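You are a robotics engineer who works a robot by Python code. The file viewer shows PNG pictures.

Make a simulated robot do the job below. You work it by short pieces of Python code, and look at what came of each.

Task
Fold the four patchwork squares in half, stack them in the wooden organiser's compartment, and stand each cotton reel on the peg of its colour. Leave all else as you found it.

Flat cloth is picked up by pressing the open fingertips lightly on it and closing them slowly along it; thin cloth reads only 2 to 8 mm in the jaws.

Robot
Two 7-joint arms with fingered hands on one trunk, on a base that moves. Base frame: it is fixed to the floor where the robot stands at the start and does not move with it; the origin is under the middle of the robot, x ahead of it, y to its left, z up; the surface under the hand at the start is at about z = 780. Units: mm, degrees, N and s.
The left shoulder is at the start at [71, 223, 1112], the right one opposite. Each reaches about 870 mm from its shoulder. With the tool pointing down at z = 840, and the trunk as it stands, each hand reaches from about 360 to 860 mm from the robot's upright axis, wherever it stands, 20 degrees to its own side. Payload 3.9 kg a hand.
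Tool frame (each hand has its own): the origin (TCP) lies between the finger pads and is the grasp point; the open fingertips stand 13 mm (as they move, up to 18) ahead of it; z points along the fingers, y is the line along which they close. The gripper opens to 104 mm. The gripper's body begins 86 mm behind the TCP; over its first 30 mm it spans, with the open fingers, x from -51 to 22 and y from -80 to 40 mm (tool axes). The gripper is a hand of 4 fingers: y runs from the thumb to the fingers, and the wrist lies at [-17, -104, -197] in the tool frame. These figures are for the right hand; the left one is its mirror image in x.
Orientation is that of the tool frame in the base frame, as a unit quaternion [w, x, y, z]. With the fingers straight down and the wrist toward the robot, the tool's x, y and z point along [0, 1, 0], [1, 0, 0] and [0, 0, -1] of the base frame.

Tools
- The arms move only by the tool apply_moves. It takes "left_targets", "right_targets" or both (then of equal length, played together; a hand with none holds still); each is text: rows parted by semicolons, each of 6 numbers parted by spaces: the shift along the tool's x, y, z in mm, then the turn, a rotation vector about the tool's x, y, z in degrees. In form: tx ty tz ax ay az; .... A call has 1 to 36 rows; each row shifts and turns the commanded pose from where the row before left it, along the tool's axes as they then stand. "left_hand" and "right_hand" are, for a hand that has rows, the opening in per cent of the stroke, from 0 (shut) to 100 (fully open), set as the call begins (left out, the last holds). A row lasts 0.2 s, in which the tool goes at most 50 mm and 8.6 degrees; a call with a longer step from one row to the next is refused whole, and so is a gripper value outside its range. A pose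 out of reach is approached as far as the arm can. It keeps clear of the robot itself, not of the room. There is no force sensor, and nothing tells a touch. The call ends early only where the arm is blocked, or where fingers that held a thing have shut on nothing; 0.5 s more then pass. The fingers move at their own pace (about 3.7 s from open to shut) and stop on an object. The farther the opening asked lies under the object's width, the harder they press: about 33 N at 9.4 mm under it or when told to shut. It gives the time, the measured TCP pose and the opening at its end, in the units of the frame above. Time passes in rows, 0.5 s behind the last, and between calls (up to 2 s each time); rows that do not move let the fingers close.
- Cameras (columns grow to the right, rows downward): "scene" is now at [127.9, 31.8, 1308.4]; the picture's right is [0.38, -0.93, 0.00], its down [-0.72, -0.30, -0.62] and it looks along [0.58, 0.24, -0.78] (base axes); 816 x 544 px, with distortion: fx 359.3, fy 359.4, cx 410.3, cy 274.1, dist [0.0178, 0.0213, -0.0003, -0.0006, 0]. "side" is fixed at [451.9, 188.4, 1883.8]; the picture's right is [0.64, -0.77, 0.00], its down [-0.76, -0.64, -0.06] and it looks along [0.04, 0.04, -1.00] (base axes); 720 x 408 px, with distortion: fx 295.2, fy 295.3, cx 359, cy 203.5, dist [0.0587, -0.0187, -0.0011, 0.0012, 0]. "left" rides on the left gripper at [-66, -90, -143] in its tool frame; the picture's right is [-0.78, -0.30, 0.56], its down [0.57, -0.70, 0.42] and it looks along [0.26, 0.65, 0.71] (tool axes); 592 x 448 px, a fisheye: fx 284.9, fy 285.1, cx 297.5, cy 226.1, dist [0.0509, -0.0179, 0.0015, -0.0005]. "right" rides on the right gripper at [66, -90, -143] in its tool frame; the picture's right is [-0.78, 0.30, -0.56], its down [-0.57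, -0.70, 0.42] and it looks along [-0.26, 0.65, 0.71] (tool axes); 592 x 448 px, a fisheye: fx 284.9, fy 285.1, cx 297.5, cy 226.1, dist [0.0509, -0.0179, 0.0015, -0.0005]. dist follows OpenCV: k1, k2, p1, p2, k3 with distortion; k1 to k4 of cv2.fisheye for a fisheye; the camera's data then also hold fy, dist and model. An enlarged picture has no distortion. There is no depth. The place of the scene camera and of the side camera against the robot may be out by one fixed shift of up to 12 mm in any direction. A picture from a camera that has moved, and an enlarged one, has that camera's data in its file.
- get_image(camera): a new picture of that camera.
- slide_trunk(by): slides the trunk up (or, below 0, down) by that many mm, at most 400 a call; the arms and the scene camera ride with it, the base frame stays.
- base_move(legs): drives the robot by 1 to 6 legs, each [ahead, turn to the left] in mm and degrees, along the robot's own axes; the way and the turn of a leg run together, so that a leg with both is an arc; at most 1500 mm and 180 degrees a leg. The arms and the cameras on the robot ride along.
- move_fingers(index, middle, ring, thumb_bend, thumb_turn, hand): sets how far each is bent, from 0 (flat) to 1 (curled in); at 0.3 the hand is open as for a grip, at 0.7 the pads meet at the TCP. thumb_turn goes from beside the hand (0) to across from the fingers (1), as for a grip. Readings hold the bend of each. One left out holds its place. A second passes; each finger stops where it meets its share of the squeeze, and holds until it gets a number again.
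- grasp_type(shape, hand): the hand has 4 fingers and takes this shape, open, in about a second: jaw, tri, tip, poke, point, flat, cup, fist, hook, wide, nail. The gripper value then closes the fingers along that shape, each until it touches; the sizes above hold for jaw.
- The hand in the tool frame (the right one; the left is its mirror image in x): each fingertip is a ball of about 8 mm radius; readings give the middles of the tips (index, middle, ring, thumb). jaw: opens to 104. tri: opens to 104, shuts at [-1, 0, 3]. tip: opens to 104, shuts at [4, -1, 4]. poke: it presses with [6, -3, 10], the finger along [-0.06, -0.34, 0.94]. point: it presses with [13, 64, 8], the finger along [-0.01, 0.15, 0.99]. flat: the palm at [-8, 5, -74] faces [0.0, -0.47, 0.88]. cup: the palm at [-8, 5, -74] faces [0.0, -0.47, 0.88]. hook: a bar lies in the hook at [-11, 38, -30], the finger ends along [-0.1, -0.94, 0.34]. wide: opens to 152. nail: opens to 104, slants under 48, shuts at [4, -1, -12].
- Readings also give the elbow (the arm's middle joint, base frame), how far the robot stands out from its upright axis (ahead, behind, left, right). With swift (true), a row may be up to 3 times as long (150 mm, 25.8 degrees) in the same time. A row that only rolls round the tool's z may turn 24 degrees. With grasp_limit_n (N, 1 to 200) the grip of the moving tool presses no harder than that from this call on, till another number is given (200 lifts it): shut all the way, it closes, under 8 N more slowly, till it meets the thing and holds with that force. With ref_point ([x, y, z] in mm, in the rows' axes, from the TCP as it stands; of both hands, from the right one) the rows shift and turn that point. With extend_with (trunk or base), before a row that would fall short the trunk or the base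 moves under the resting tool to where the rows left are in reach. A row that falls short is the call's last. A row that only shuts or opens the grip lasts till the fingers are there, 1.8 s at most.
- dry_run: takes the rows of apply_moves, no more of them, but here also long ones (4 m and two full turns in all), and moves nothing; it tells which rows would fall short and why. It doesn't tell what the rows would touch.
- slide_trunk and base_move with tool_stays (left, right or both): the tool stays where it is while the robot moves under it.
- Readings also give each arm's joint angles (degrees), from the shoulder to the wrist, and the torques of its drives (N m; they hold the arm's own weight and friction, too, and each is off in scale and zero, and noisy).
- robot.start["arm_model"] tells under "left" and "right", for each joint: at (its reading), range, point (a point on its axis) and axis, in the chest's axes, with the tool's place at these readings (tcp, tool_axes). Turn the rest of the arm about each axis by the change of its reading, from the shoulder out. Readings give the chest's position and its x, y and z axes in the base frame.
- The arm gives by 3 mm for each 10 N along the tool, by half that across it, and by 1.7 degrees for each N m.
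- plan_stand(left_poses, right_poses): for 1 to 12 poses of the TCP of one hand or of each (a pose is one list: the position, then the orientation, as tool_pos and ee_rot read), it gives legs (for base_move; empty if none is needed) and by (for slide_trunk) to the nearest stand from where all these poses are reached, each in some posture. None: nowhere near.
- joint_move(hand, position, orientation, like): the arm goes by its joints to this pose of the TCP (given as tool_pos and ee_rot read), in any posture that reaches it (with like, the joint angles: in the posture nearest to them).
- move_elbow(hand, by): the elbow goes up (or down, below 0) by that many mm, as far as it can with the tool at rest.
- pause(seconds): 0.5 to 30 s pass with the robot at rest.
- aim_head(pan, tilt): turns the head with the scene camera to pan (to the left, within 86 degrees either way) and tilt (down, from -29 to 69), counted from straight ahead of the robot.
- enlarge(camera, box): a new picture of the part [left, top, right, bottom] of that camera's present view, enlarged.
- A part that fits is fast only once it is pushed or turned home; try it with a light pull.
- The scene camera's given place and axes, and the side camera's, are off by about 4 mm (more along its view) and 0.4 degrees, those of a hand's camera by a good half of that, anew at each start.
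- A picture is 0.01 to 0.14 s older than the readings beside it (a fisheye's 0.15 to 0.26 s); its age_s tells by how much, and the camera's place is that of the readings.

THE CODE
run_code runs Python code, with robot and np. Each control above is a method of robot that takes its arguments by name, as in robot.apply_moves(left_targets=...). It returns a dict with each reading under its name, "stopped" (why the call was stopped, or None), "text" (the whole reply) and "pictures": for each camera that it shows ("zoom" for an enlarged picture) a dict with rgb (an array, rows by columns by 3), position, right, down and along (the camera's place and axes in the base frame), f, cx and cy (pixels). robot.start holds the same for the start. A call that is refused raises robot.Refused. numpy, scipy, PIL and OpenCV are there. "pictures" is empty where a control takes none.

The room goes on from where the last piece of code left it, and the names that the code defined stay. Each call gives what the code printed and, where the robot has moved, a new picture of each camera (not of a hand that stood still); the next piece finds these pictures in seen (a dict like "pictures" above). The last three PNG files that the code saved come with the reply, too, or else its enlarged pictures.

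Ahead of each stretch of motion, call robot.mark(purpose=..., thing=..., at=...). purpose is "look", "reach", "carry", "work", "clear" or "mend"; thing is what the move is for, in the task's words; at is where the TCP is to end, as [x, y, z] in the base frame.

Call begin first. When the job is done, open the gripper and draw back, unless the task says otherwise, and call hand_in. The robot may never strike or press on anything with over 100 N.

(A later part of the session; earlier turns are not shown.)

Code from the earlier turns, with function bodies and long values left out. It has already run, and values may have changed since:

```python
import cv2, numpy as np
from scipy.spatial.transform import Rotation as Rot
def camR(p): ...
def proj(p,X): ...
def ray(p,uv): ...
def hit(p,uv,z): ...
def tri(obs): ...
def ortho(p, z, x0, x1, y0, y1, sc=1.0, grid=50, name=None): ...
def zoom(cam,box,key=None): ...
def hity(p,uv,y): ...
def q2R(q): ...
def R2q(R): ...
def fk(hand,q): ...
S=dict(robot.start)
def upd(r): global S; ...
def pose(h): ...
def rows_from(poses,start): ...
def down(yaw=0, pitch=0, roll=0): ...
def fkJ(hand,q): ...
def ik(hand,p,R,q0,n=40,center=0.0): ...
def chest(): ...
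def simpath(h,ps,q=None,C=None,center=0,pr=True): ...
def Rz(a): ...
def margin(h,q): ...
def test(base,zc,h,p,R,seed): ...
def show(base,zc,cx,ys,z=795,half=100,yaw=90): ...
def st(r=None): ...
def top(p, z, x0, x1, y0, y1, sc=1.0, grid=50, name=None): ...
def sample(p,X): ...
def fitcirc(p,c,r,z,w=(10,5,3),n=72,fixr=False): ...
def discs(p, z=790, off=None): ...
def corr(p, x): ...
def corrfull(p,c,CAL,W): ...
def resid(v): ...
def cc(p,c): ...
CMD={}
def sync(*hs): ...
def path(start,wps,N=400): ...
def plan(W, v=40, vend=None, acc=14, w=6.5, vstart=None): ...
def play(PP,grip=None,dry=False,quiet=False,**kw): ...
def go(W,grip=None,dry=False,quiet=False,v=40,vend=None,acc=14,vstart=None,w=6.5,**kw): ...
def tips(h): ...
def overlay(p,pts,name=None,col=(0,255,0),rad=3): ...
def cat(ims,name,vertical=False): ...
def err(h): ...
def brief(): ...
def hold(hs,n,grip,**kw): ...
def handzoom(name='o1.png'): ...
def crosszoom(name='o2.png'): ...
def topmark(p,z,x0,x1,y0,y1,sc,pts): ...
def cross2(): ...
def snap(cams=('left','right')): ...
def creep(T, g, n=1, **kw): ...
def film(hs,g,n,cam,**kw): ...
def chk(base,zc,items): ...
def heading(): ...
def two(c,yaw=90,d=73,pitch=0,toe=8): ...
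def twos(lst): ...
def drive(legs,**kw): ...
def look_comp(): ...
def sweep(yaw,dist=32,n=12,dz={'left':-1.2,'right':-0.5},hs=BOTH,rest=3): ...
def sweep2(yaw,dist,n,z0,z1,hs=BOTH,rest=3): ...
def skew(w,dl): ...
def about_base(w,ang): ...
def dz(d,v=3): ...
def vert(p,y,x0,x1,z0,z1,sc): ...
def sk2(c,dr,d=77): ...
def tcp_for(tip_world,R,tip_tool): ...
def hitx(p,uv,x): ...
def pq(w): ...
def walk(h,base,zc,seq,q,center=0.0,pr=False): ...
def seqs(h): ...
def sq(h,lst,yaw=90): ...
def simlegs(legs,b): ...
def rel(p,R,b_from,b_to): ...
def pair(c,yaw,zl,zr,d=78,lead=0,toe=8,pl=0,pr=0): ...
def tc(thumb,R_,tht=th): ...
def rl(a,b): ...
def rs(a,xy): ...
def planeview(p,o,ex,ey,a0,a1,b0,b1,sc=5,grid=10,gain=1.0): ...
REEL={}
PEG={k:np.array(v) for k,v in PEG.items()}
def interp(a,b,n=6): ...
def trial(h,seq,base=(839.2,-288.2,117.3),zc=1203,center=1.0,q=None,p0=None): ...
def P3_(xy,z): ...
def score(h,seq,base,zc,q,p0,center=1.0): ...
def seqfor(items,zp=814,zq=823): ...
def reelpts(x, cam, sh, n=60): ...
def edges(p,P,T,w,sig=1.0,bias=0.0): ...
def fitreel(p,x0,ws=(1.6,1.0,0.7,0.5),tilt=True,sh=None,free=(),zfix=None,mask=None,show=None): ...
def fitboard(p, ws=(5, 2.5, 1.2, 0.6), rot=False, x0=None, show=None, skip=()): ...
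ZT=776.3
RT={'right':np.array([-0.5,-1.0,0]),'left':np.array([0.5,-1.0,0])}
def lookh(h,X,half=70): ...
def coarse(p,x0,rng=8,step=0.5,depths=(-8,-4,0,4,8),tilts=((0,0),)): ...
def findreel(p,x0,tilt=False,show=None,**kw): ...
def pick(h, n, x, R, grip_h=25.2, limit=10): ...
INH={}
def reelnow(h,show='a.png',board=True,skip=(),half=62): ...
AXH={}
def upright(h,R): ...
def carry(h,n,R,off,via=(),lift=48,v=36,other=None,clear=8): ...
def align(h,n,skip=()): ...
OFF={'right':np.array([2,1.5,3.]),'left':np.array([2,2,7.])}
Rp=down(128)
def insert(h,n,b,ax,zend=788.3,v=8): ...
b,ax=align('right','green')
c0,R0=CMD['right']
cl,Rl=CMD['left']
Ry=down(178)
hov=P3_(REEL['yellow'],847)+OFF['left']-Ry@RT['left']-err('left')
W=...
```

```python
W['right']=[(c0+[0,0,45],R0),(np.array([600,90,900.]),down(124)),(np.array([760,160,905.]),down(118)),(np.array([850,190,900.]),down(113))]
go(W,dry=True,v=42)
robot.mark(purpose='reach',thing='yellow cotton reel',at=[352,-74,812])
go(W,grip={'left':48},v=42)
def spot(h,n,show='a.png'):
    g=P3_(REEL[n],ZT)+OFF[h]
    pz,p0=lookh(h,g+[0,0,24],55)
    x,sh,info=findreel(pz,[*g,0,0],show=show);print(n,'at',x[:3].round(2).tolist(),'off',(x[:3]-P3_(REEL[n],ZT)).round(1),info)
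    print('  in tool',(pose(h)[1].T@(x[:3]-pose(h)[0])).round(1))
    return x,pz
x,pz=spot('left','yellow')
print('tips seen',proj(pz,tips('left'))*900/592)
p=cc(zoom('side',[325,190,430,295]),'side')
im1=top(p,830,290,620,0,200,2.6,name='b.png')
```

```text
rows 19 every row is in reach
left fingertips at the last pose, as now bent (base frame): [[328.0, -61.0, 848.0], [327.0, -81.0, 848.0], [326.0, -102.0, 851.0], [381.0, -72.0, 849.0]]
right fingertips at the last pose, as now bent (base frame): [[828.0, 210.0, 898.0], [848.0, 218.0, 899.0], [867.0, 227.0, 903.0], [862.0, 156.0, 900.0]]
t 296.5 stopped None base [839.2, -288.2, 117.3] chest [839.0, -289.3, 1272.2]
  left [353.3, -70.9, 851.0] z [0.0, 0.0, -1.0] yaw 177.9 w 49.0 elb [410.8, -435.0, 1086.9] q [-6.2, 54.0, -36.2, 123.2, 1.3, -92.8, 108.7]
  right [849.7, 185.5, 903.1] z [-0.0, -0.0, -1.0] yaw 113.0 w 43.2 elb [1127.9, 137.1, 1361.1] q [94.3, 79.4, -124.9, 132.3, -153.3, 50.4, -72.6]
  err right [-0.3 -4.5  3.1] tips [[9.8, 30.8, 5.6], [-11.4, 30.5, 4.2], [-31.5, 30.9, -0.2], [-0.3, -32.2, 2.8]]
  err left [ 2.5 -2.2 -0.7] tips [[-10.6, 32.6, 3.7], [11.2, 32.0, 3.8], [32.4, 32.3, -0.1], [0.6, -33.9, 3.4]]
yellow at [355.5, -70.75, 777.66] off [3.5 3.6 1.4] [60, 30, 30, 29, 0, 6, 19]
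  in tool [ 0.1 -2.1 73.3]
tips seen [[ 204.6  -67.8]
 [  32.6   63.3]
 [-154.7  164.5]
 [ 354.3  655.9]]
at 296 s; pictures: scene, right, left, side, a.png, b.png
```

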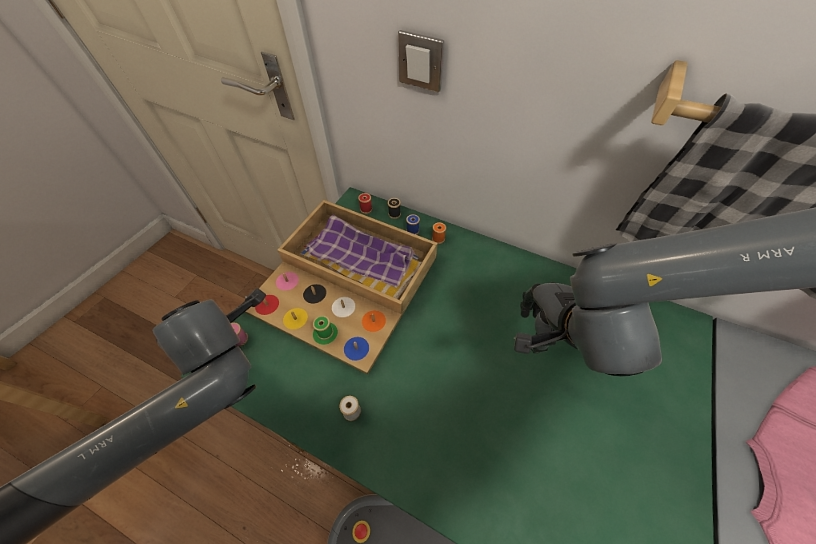

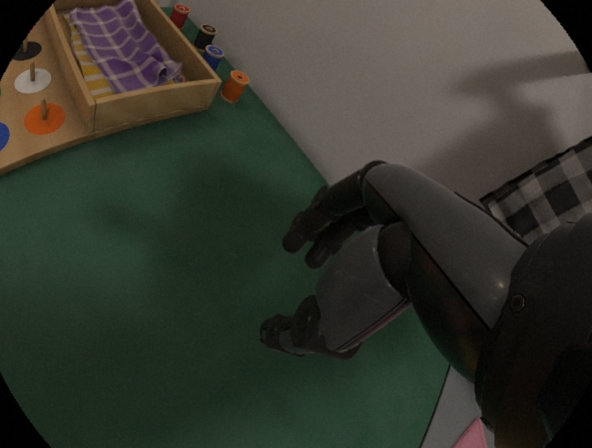

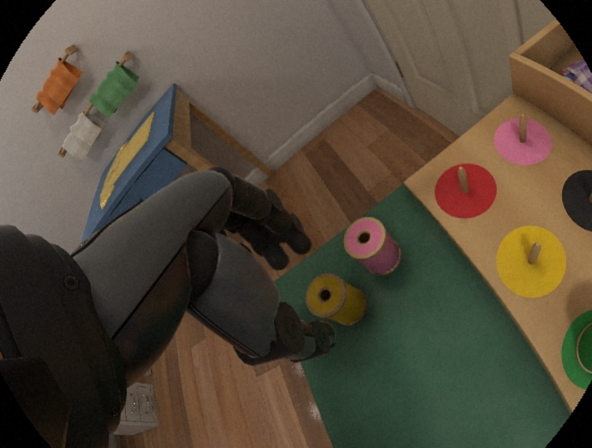

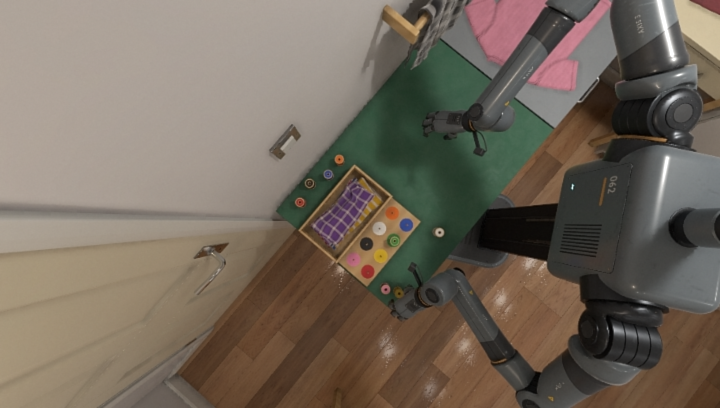

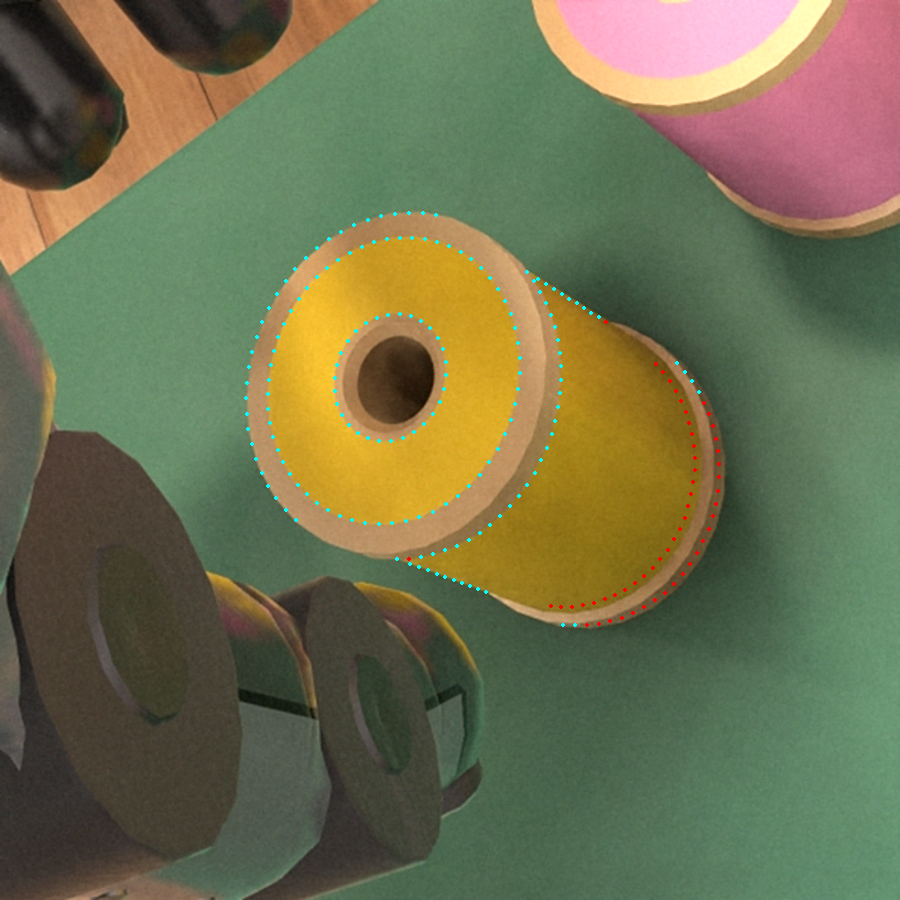

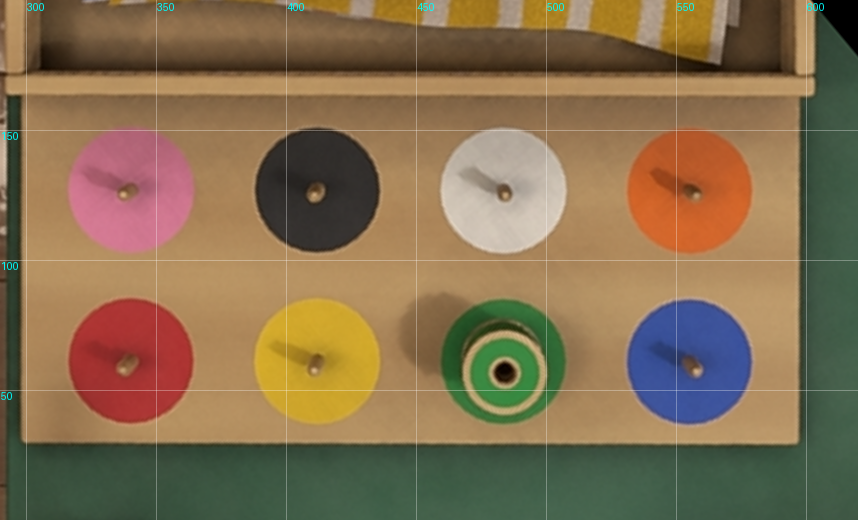

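```python
def standing(pz,x):
    x2,sh,info=fitreel(pz,x,ws=(1.0,.7,.5),tilt=True);print('  with tilt',x2.round(3).tolist(),info);return x2
x2=standing(pz,x)
def grab(h,n,x2,R):
    a=np.array([x2[3],x2[4],1]);a/=np.linalg.norm(a)
    xx=np.r_[x2[:2]+25*x2[3:5],x2[2]]
    pick(h,n,xx,R);p_,R_=pose(h);INH[h]=R_.T@(x2[:3]-p_);AXH[h]=R_.T@a
    OFF[h]=x2[:3]-P3_(REEL[n],ZT)
    return reelnow(h,show='c.png')
grab('left','yellow',x2,Ry)
W=carry('left','yellow',down(150),OFF['left'],via=[(np.array([372,-30,866.]),down(168))],lift=70)
go(W,v=30,vend=4)
b,ax=align('left','yellow')
```

```text
with tilt [356.308, -69.994, 778.282, -0.012, -0.013] [60, 30, 30, 29, 16, 28, 20]
picked yellow w 23.0 err [ 3.  -1.8  0.1] tips [[-8.1, 19.1, 3.9], [10.8, 15.5, 4.2], [30.5, 11.7, -1.0], [0.9, -23.1, 3.0]]
  reel bottom in tool [ 1.  -0.5 29.5]
reel [358.8 -70.6 779.4] tilt deg [-0.9 -0.1] [43, 30, 15, 24, 18, 26, 12] in tool [ 1.2 -3.3 28.4]
t 302.0 stopped None base [839.2, -288.2, 117.3] chest [839.0, -289.1, 1272.7]
  left [412.5, 62.3, 855.0] z [-0.01, 0.01, -1.0] yaw 150.1 w 23.0 elb [400.0, -339.8, 1069.0] q [13.4, 46.5, -49.5, 113.5, 1.4, -83.7, 91.7]
  right [850.0, 185.3, 903.3] z [-0.0, -0.0, -1.0] yaw 112.8 w 43.2 elb [1127.9, 137.1, 1361.1] q [94.3, 79.4, -124.9, 132.4, -153.3, 50.5, -72.5]
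  err left [ 3.2 -2.3  0.6] tips [[-8.1, 19.1, 3.9], [10.9, 14.7, 4.1], [30.5, 11.7, -1.0], [-0.3, -23.5, 3.5]]
reel [414.8  59.6 826.8] tilt deg [-0.3  0.6] [40, 30, 16, 24, 20, 24, 15] in tool [ 1.3 -3.7 28.1]
board [-2.55, -2.73, -4.74, -0.33, 0.38, 0.16] {'pink': 88, 'black': 90, 'white': 90, 'red': 26, 'yellow': 64, 'green': 66, 'blue': 32}
reel bottom - peg tip [1.27, -0.49, 6.88] tilt [0.1 0.9] off [3.6 4.  3.9]
at 302 s; pictures: scene, left, side, c.png, a.png, b.png
```

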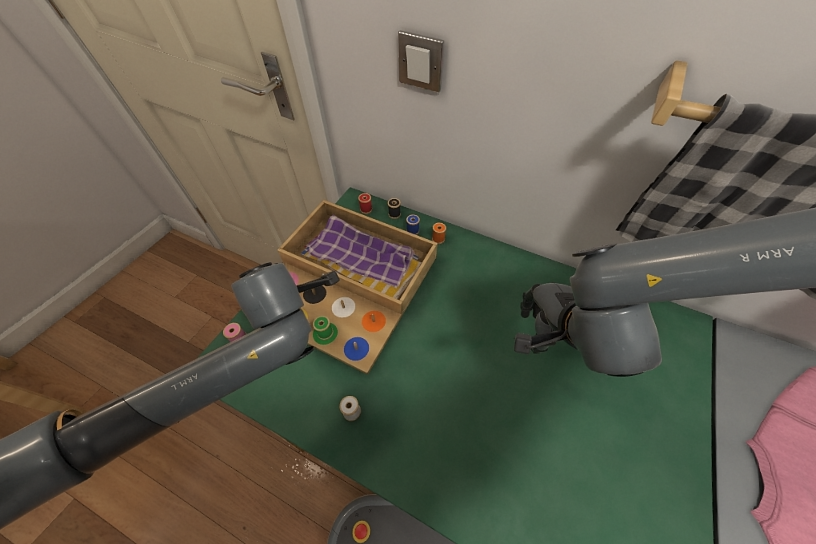

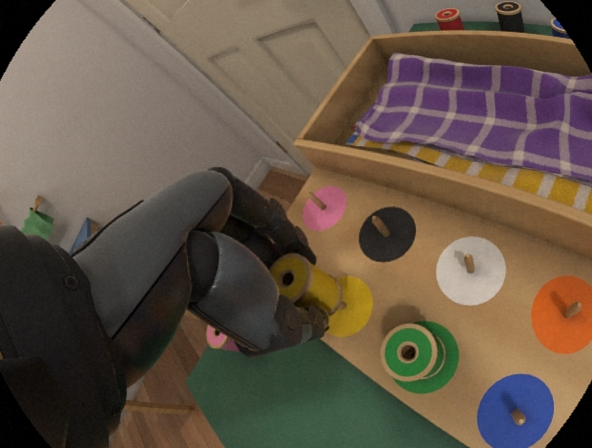

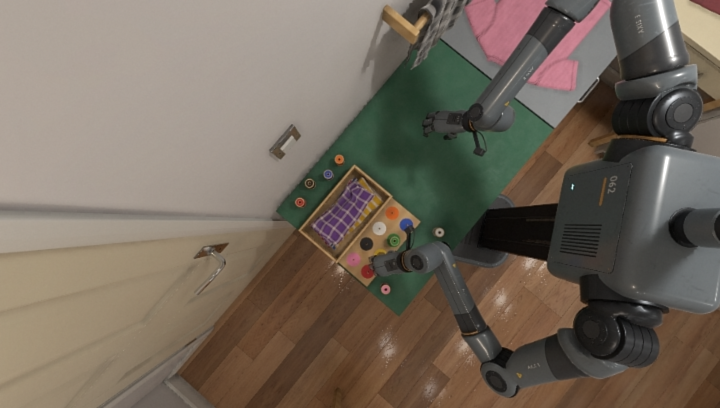

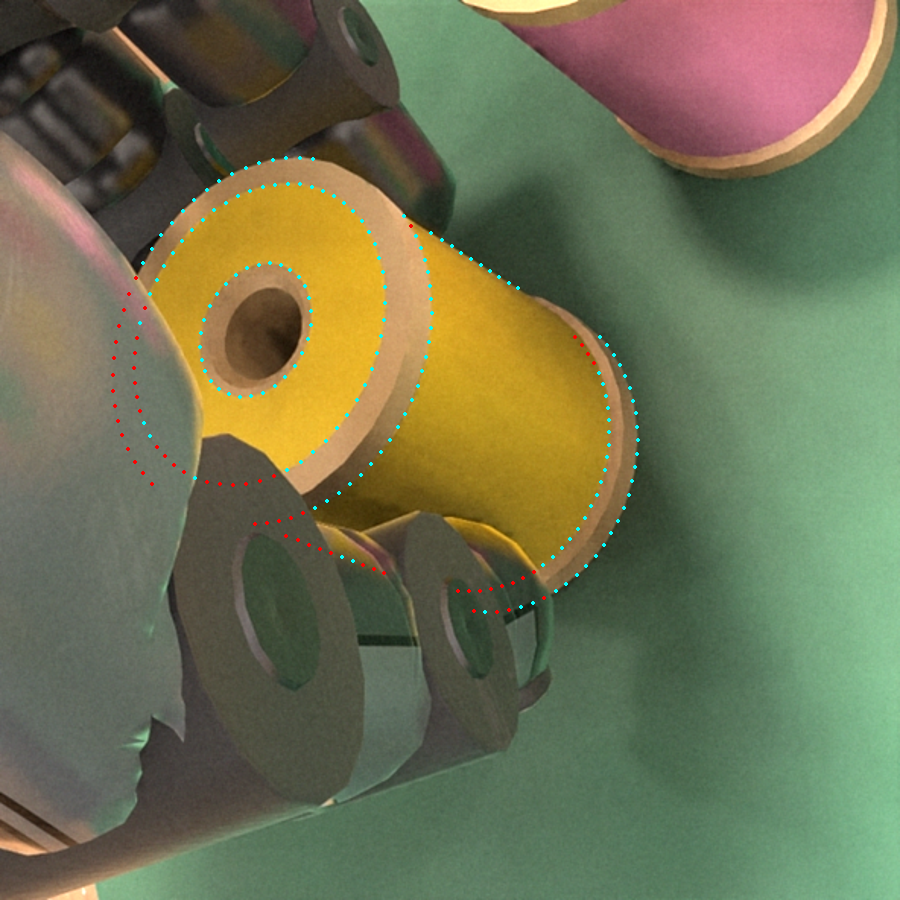

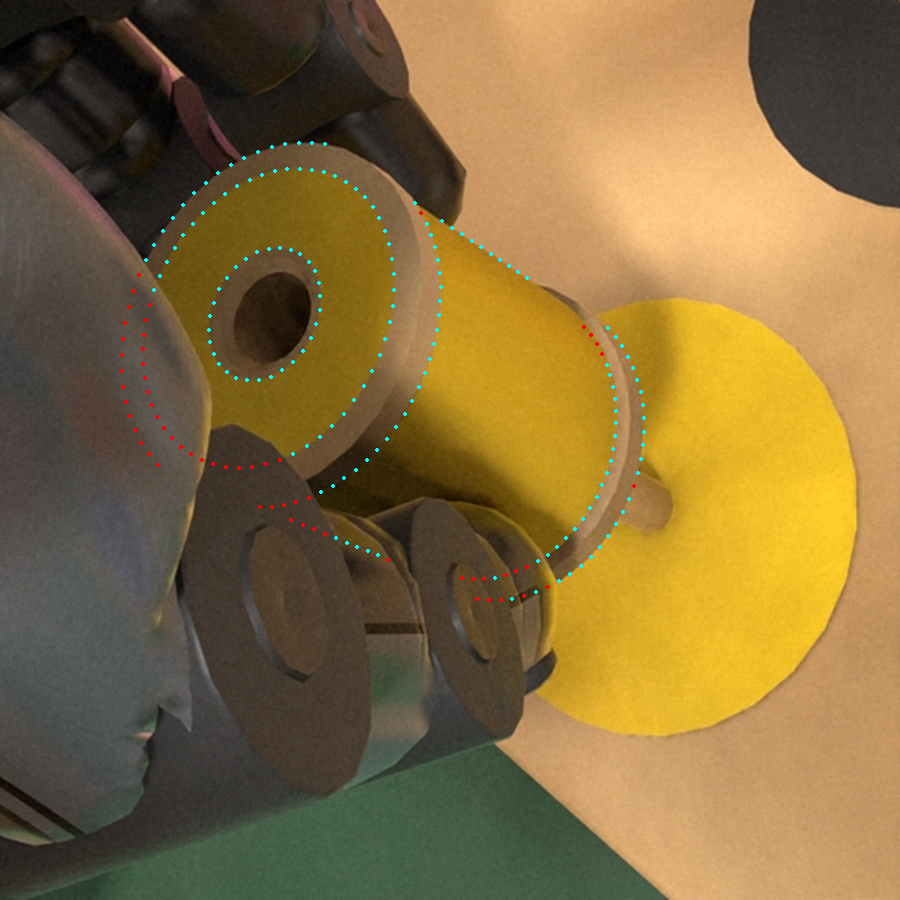

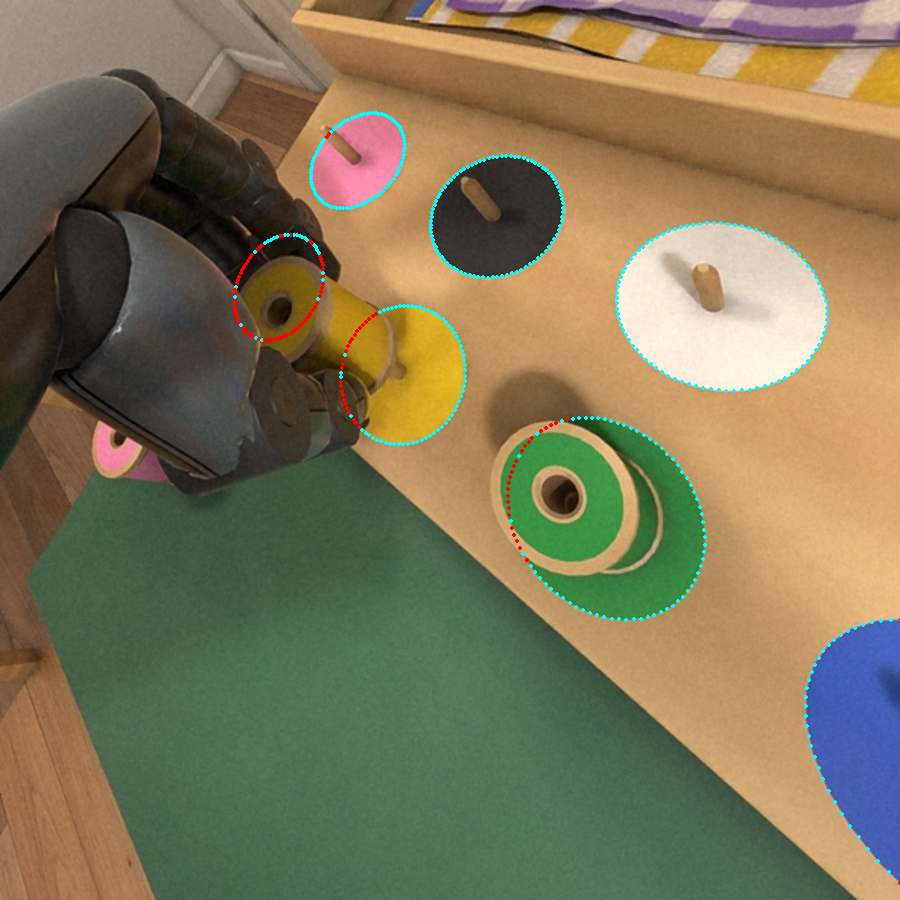

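```python
RT['left']=np.array([1.2,-3.0,0])
insert('left','yellow',b,ax)
b,ax=align('left','yellow')
def seated(n,b): return np.hypot(*(b[:2]-PEG[n]))<2.6 and b[2]<791.5
def nextreel(h,n,n2,R,via=(),grip=48,v=36,zh=847,dry=False):
    robot.mark(purpose='clear',thing=n+' cotton reel',at=[float(t) for t in CMD[h][0]+[0,0,45]])
    hold([h],1,{h:44})
    c0,R0=CMD[h];hov=P3_(REEL[n2],zh)+OFF[h]-R@RT[h]-err(h)
    robot.mark(purpose='reach',thing=n2+' cotton reel',at=[float(t) for t in hov-[0,0,42]])
    go({h:[(c0+[0,0,42],R0)]+list(via)+[(hov,R)]},grip={h:grip},v=v)
if seated('yellow',b):
    Rk=down(162)
    nextreel('left','yellow','pink',Rk,via=[(np.array([378,25,872.]),down(156))])
    x,pz=spot('left','pink');x2=standing(pz,x)
```

```text
err before [ 3.2 -2.3  0.6] after [ 2.3 -2.7  1. ] w 23.7 [[-8.1, 18.3, 2.7], [10.9, 14.7, 4.1], [30.5, 11.7, -1.0], [0.5, -22.5, 2.1]]
reel [412.7  59.4 793. ] tilt deg [ 0.  -0.7] [42, 30, 19, 23, 20, 26, 13] in tool [ 1.7 -4.1 27.6]
board [-0.65, -1.25, -5.57, -0.4, 0.41, -0.2] {'pink': 82, 'black': 90, 'white': 75, 'red': 18, 'yellow': 60, 'green': 61, 'blue': 1}
reel bottom - peg tip [0.91, 1.22, -27.65] tilt [ 0.4 -0.3] off [1.9 2.  4.7]
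t 306.9 stopped None base [839.2, -288.2, 117.3] chest [839.1, -288.9, 1273.5]
  left [331.3, -25.8, 851.2] z [-0.0, 0.01, -1.0] yaw 161.8 w 49.6 elb [388.8, -416.9, 1105.1] q [-0.6, 58.0, -37.9, 118.4, 4.8, -79.6, 97.3]
  right [850.1, 185.4, 903.2] z [-0.0, -0.0, -1.0] yaw 112.8 w 43.2 elb [1127.1, 138.0, 1361.0] q [94.2, 79.2, -124.9, 132.3, -153.5, 50.5, -72.4]
  err left [ 3.  -2.5  0.2] tips [[-10.4, 32.9, 4.1], [10.7, 32.9, 3.8], [32.3, 33.1, 0.2], [0.4, -33.5, 2.5]]
pink at [335.79, -26.03, 779.36] off [3.5 3.  3.1] [60, 30, 30, 28, 0, 8, 19]
  in tool [-0.8 -4.6 71.8]
  with tilt [336.461, -25.662, 779.697, -0.012, -0.008] [60, 30, 30, 28, 14, 27, 20]
at 307 s; pictures: scene, left, side, b.png, a.png
```

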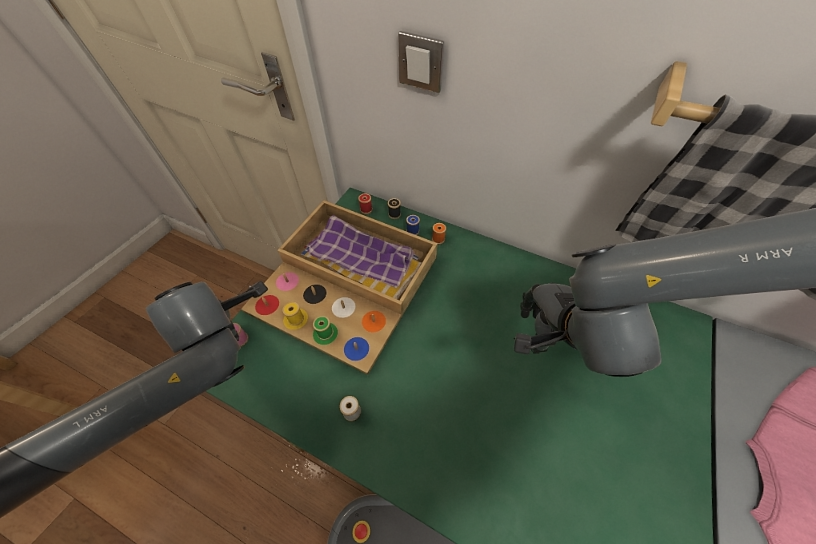

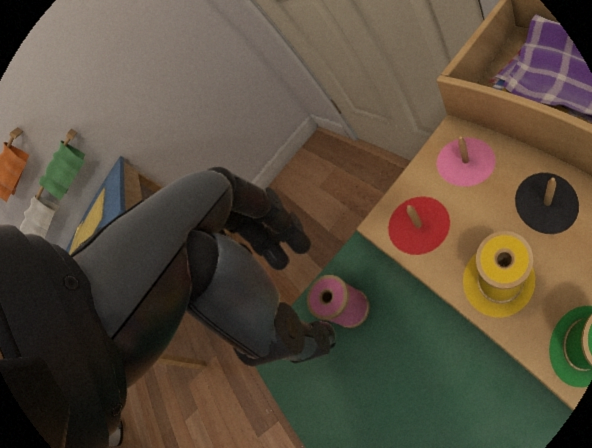

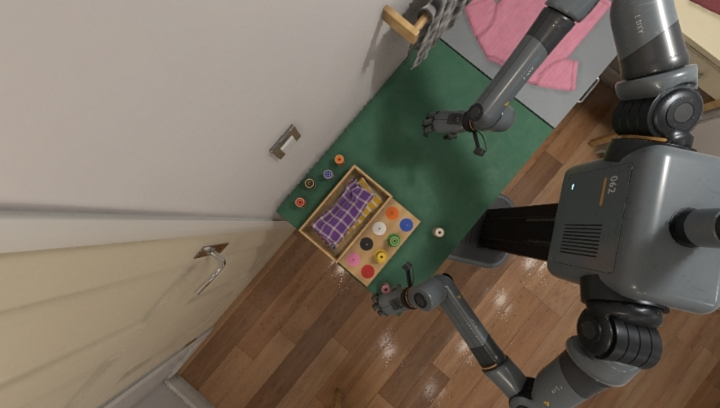

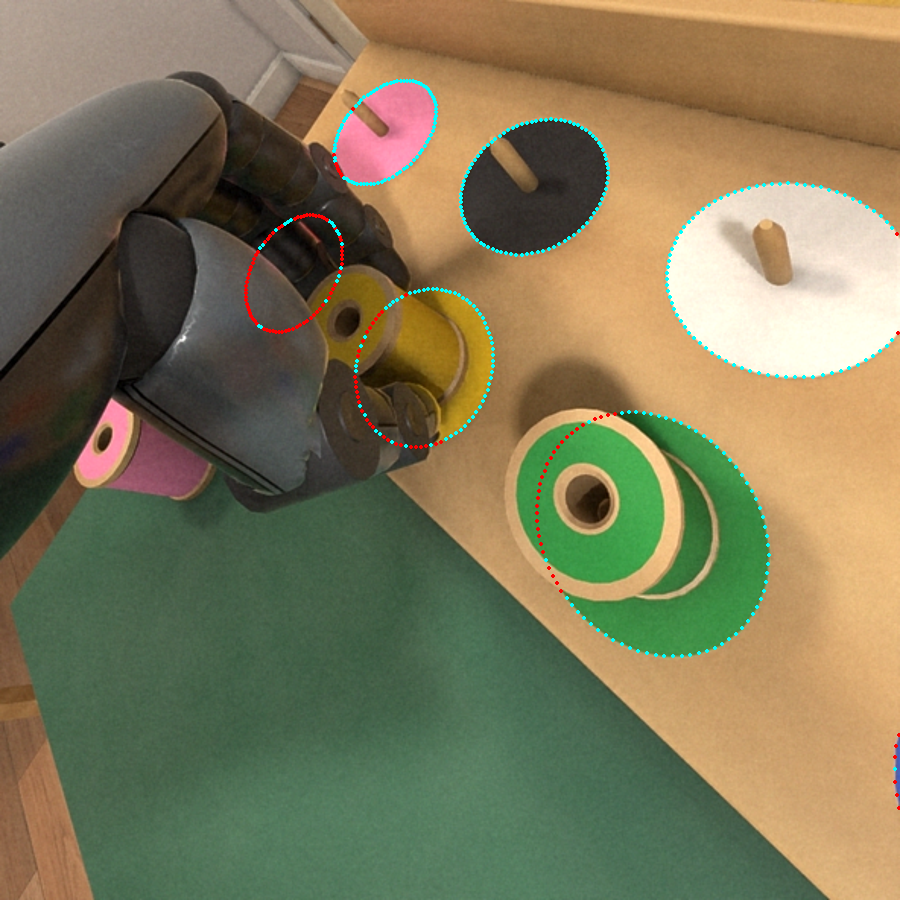

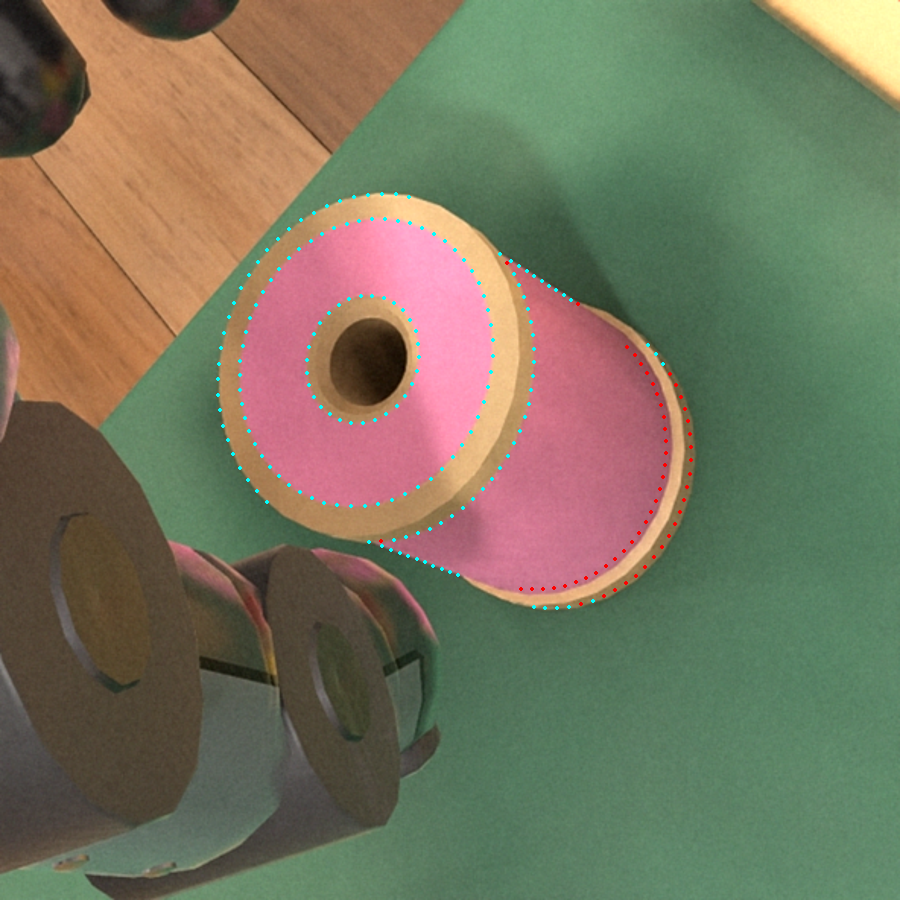

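```python
grab('left','pink',x2,Rk)
W=carry('left','pink',down(168),OFF['left']+[0,0,1],via=[(np.array([331,30,868.]),down(165))],lift=60)
go(W,v=30,vend=4)
b,ax=align('left','pink')
print('tips (board frame)',(tips('left')-OFF['left']).round(1))
```

```text
picked pink w 25.6 err [ 3.2 -2.1  0. ] tips [[-8.1, 20.8, 4.6], [11.2, 17.7, 3.6], [31.0, 14.3, -0.2], [-0.3, -20.5, 1.8]]
  reel bottom in tool [ 1.9 -3.1 28.6]
reel [335.  -25.1 780. ] tilt deg [-2.2  0.2] [41, 27, 16, 24, 18, 25, 13] in tool [ 1.5 -1.7 28.3]
t 312.3 stopped None base [839.2, -288.2, 117.3] chest [839.0, -289.0, 1273.2]
  left [339.3, 129.2, 858.0] z [-0.04, 0.0, -1.0] yaw 168.1 w 23.4 elb [412.2, -256.0, 1068.2] q [27.0, 36.5, -46.9, 90.8, 5.6, -88.8, 97.7]
  right [849.9, 185.3, 903.2] z [-0.0, -0.0, -1.0] yaw 112.8 w 43.2 elb [1128.0, 137.9, 1361.1] q [94.2, 79.3, -124.9, 132.3, -153.4, 50.5, -72.5]
  err left [ 2.8 -2.5  1.3] tips [[-8.1, 20.8, 4.6], [11.2, 17.7, 3.6], [31.0, 14.3, -0.2], [-0.4, -20.5, 3.0]]
reel [339.4 127.6 830. ] tilt deg [1.3 0.1] [41, 28, 16, 24, 18, 25, 12] in tool [ 1.4 -1.5 28. ]
board [-1.97, -0.8, -6.41, -0.49, 0.48, -0.15] {'pink': 66, 'black': 90, 'white': 34, 'red': 65, 'yellow': 75}
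reel bottom - peg tip [0.18, 1.09, 8.88] tilt [1.7 0.6] off [3.5 1.9 5.1]
tips (board frame) [[316.9 139.5 849.1]
 [316.1 120.  850.1]
 [315.5  99.9 853.8]
 [355.8 123.5 849.1]]
at 312 s; pictures: scene, left, side, c.png, a.png, b.png
```

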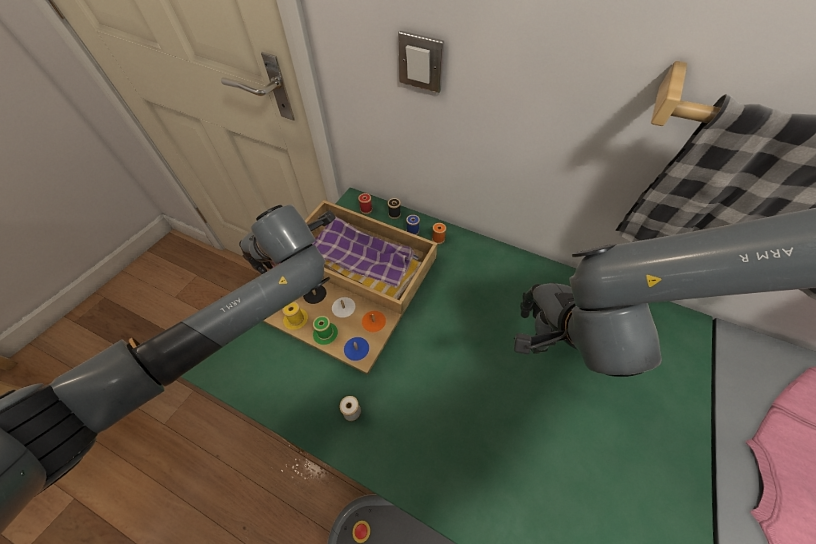

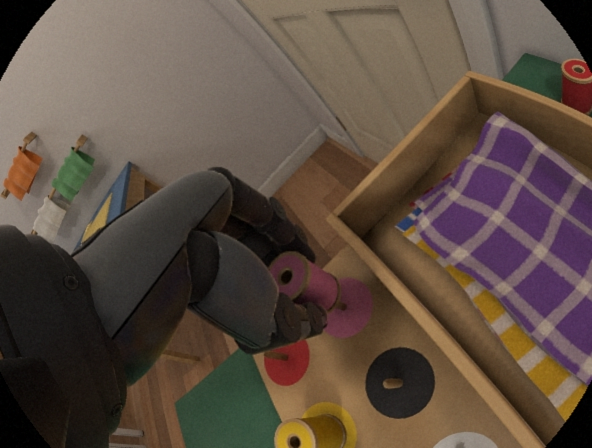

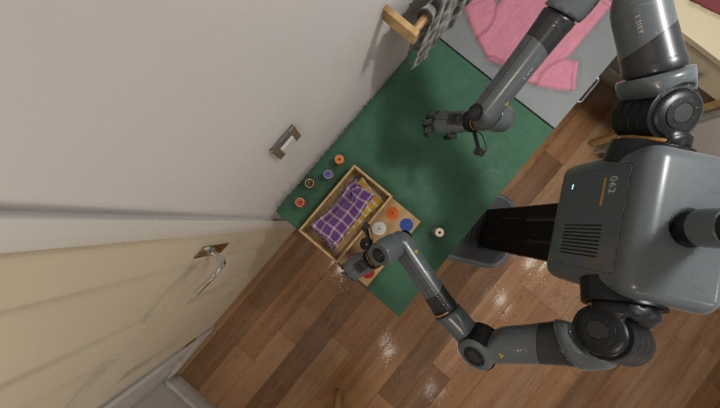

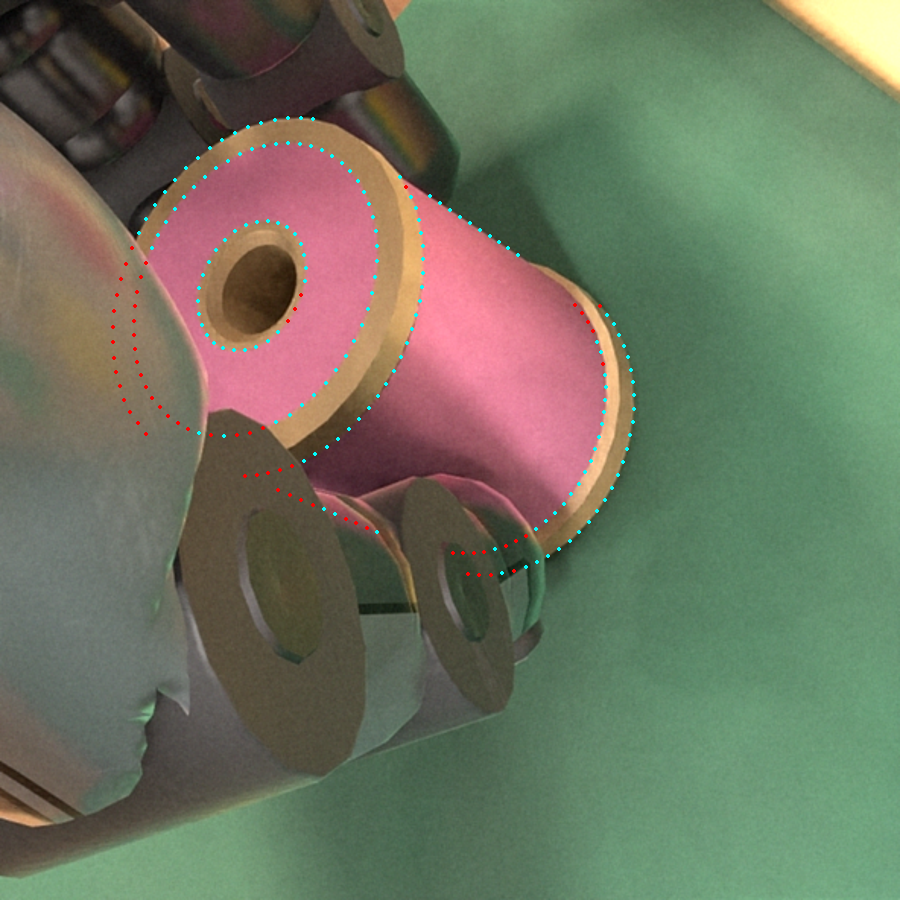

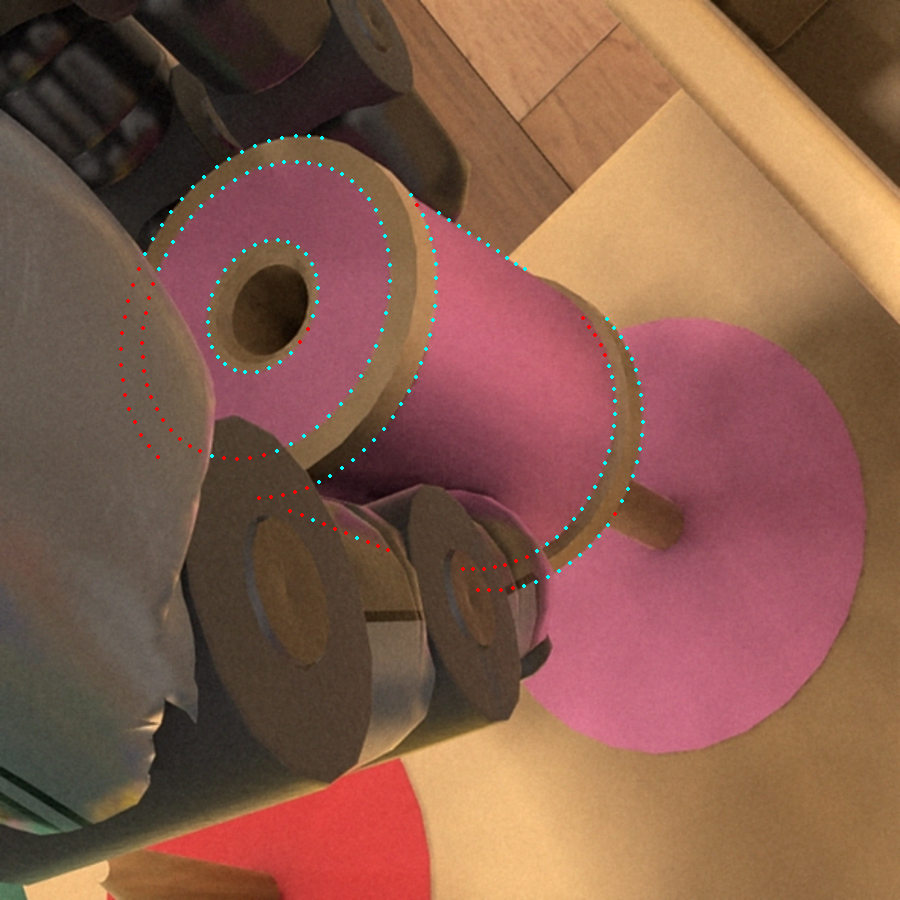

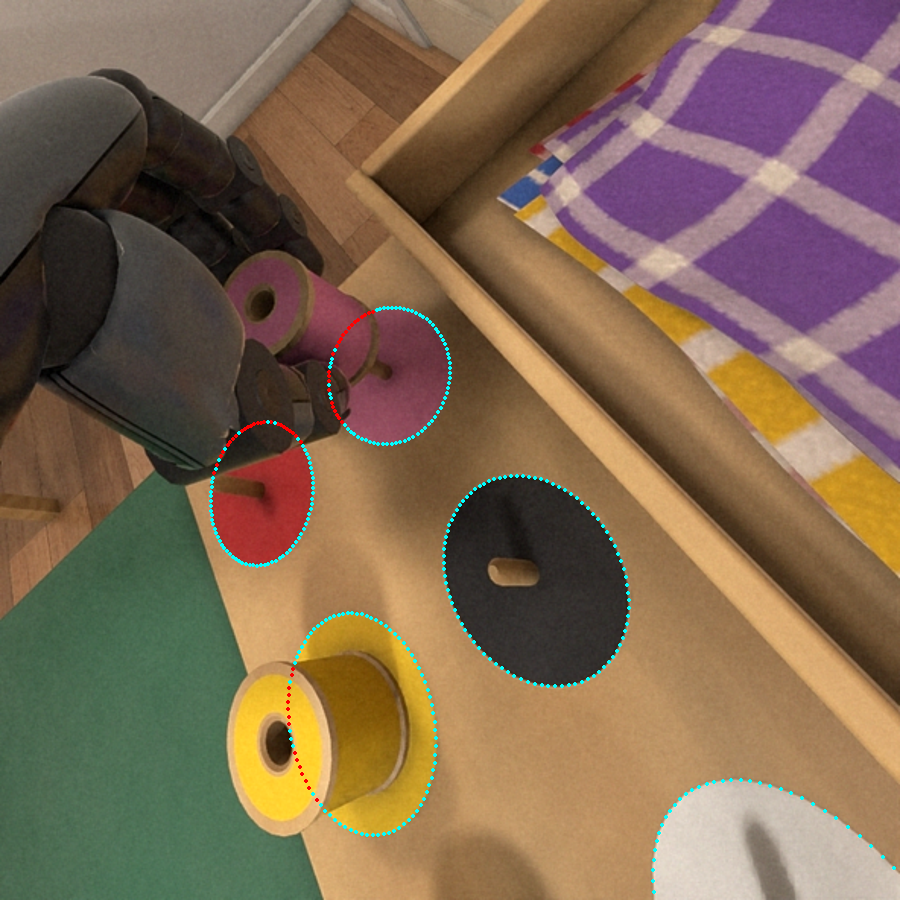

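```python
RT['left']=np.array([1.3,-2.3,0])
insert('left','pink',b,ax)
b,ax=align('left','pink')
Rw_=down(148)
if seated('pink',b):
    via=[(np.array([400,85,876.]),down(164)),(np.array([560,-15,876.]),down(152))]
    trial('left',[('v',p_,R_) for p_,R_ in via]+[('hov',P3_(REEL['white'],853),Rw_),('pick',P3_(REEL['white'],812),Rw_),('up',P3_(REEL['white'],875),Rw_),('peg',P3_(PEG['white'],860),down(166))],zc=1273)
```

```text
err before [ 2.8 -2.5  1.3] after [ 3.  -2.2  1.3] w 23.4 [[-8.1, 20.8, 4.6], [11.2, 17.7, 3.6], [31.0, 14.3, -0.2], [-0.4, -20.5, 3.0]]
reel [339.6 127.1 793.3] tilt deg [-0.7 -0.9] [40, 29, 16, 25, 18, 25, 13] in tool [ 1.3 -1.7 28.1]
board [-2.87, -0.79, -5.85, -0.44, 0.42, -0.14] {'pink': 57, 'black': 90, 'white': 13, 'red': 52, 'yellow': 55}
reel bottom - peg tip [-0.34, 0.64, -27.42] tilt [-0.2 -0.5] off [4.2 1.8 4.8]
v              [400.  85. 876.] m 19 e 0.0 [ 19.  39. -46. 108.   3. -96.  96.] elb [ 417. -298. 1055.]
v              [560. -15. 876.] m 12 e 0.0 [   0.   34.  -59.  128.  -20. -103.   94.] elb [ 478. -377. 1018.]
hov            [612. -49. 853.] m 13 e 0.0 [-16.  24. -60. 125. -38. -94.  86.] elb [ 557. -433. 1006.]
pick           [612. -49. 812.] m 20 e 0.0 [-22.  19. -56. 117. -43. -84.  84.] elb [ 594. -448. 1007.]
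up             [612. -49. 875.] m 18 e 0.0 [-26.  14. -55. 126. -47. -89.  73.] elb [ 630. -451. 1008.]
peg            [484. 124. 860.] m 20 e 0.0 [  8.  -3. -29.  92. -35. -92.  76.] elb [ 608. -255.  991.]
at 314 s; pictures: scene, left, side, a.png, b.png
```

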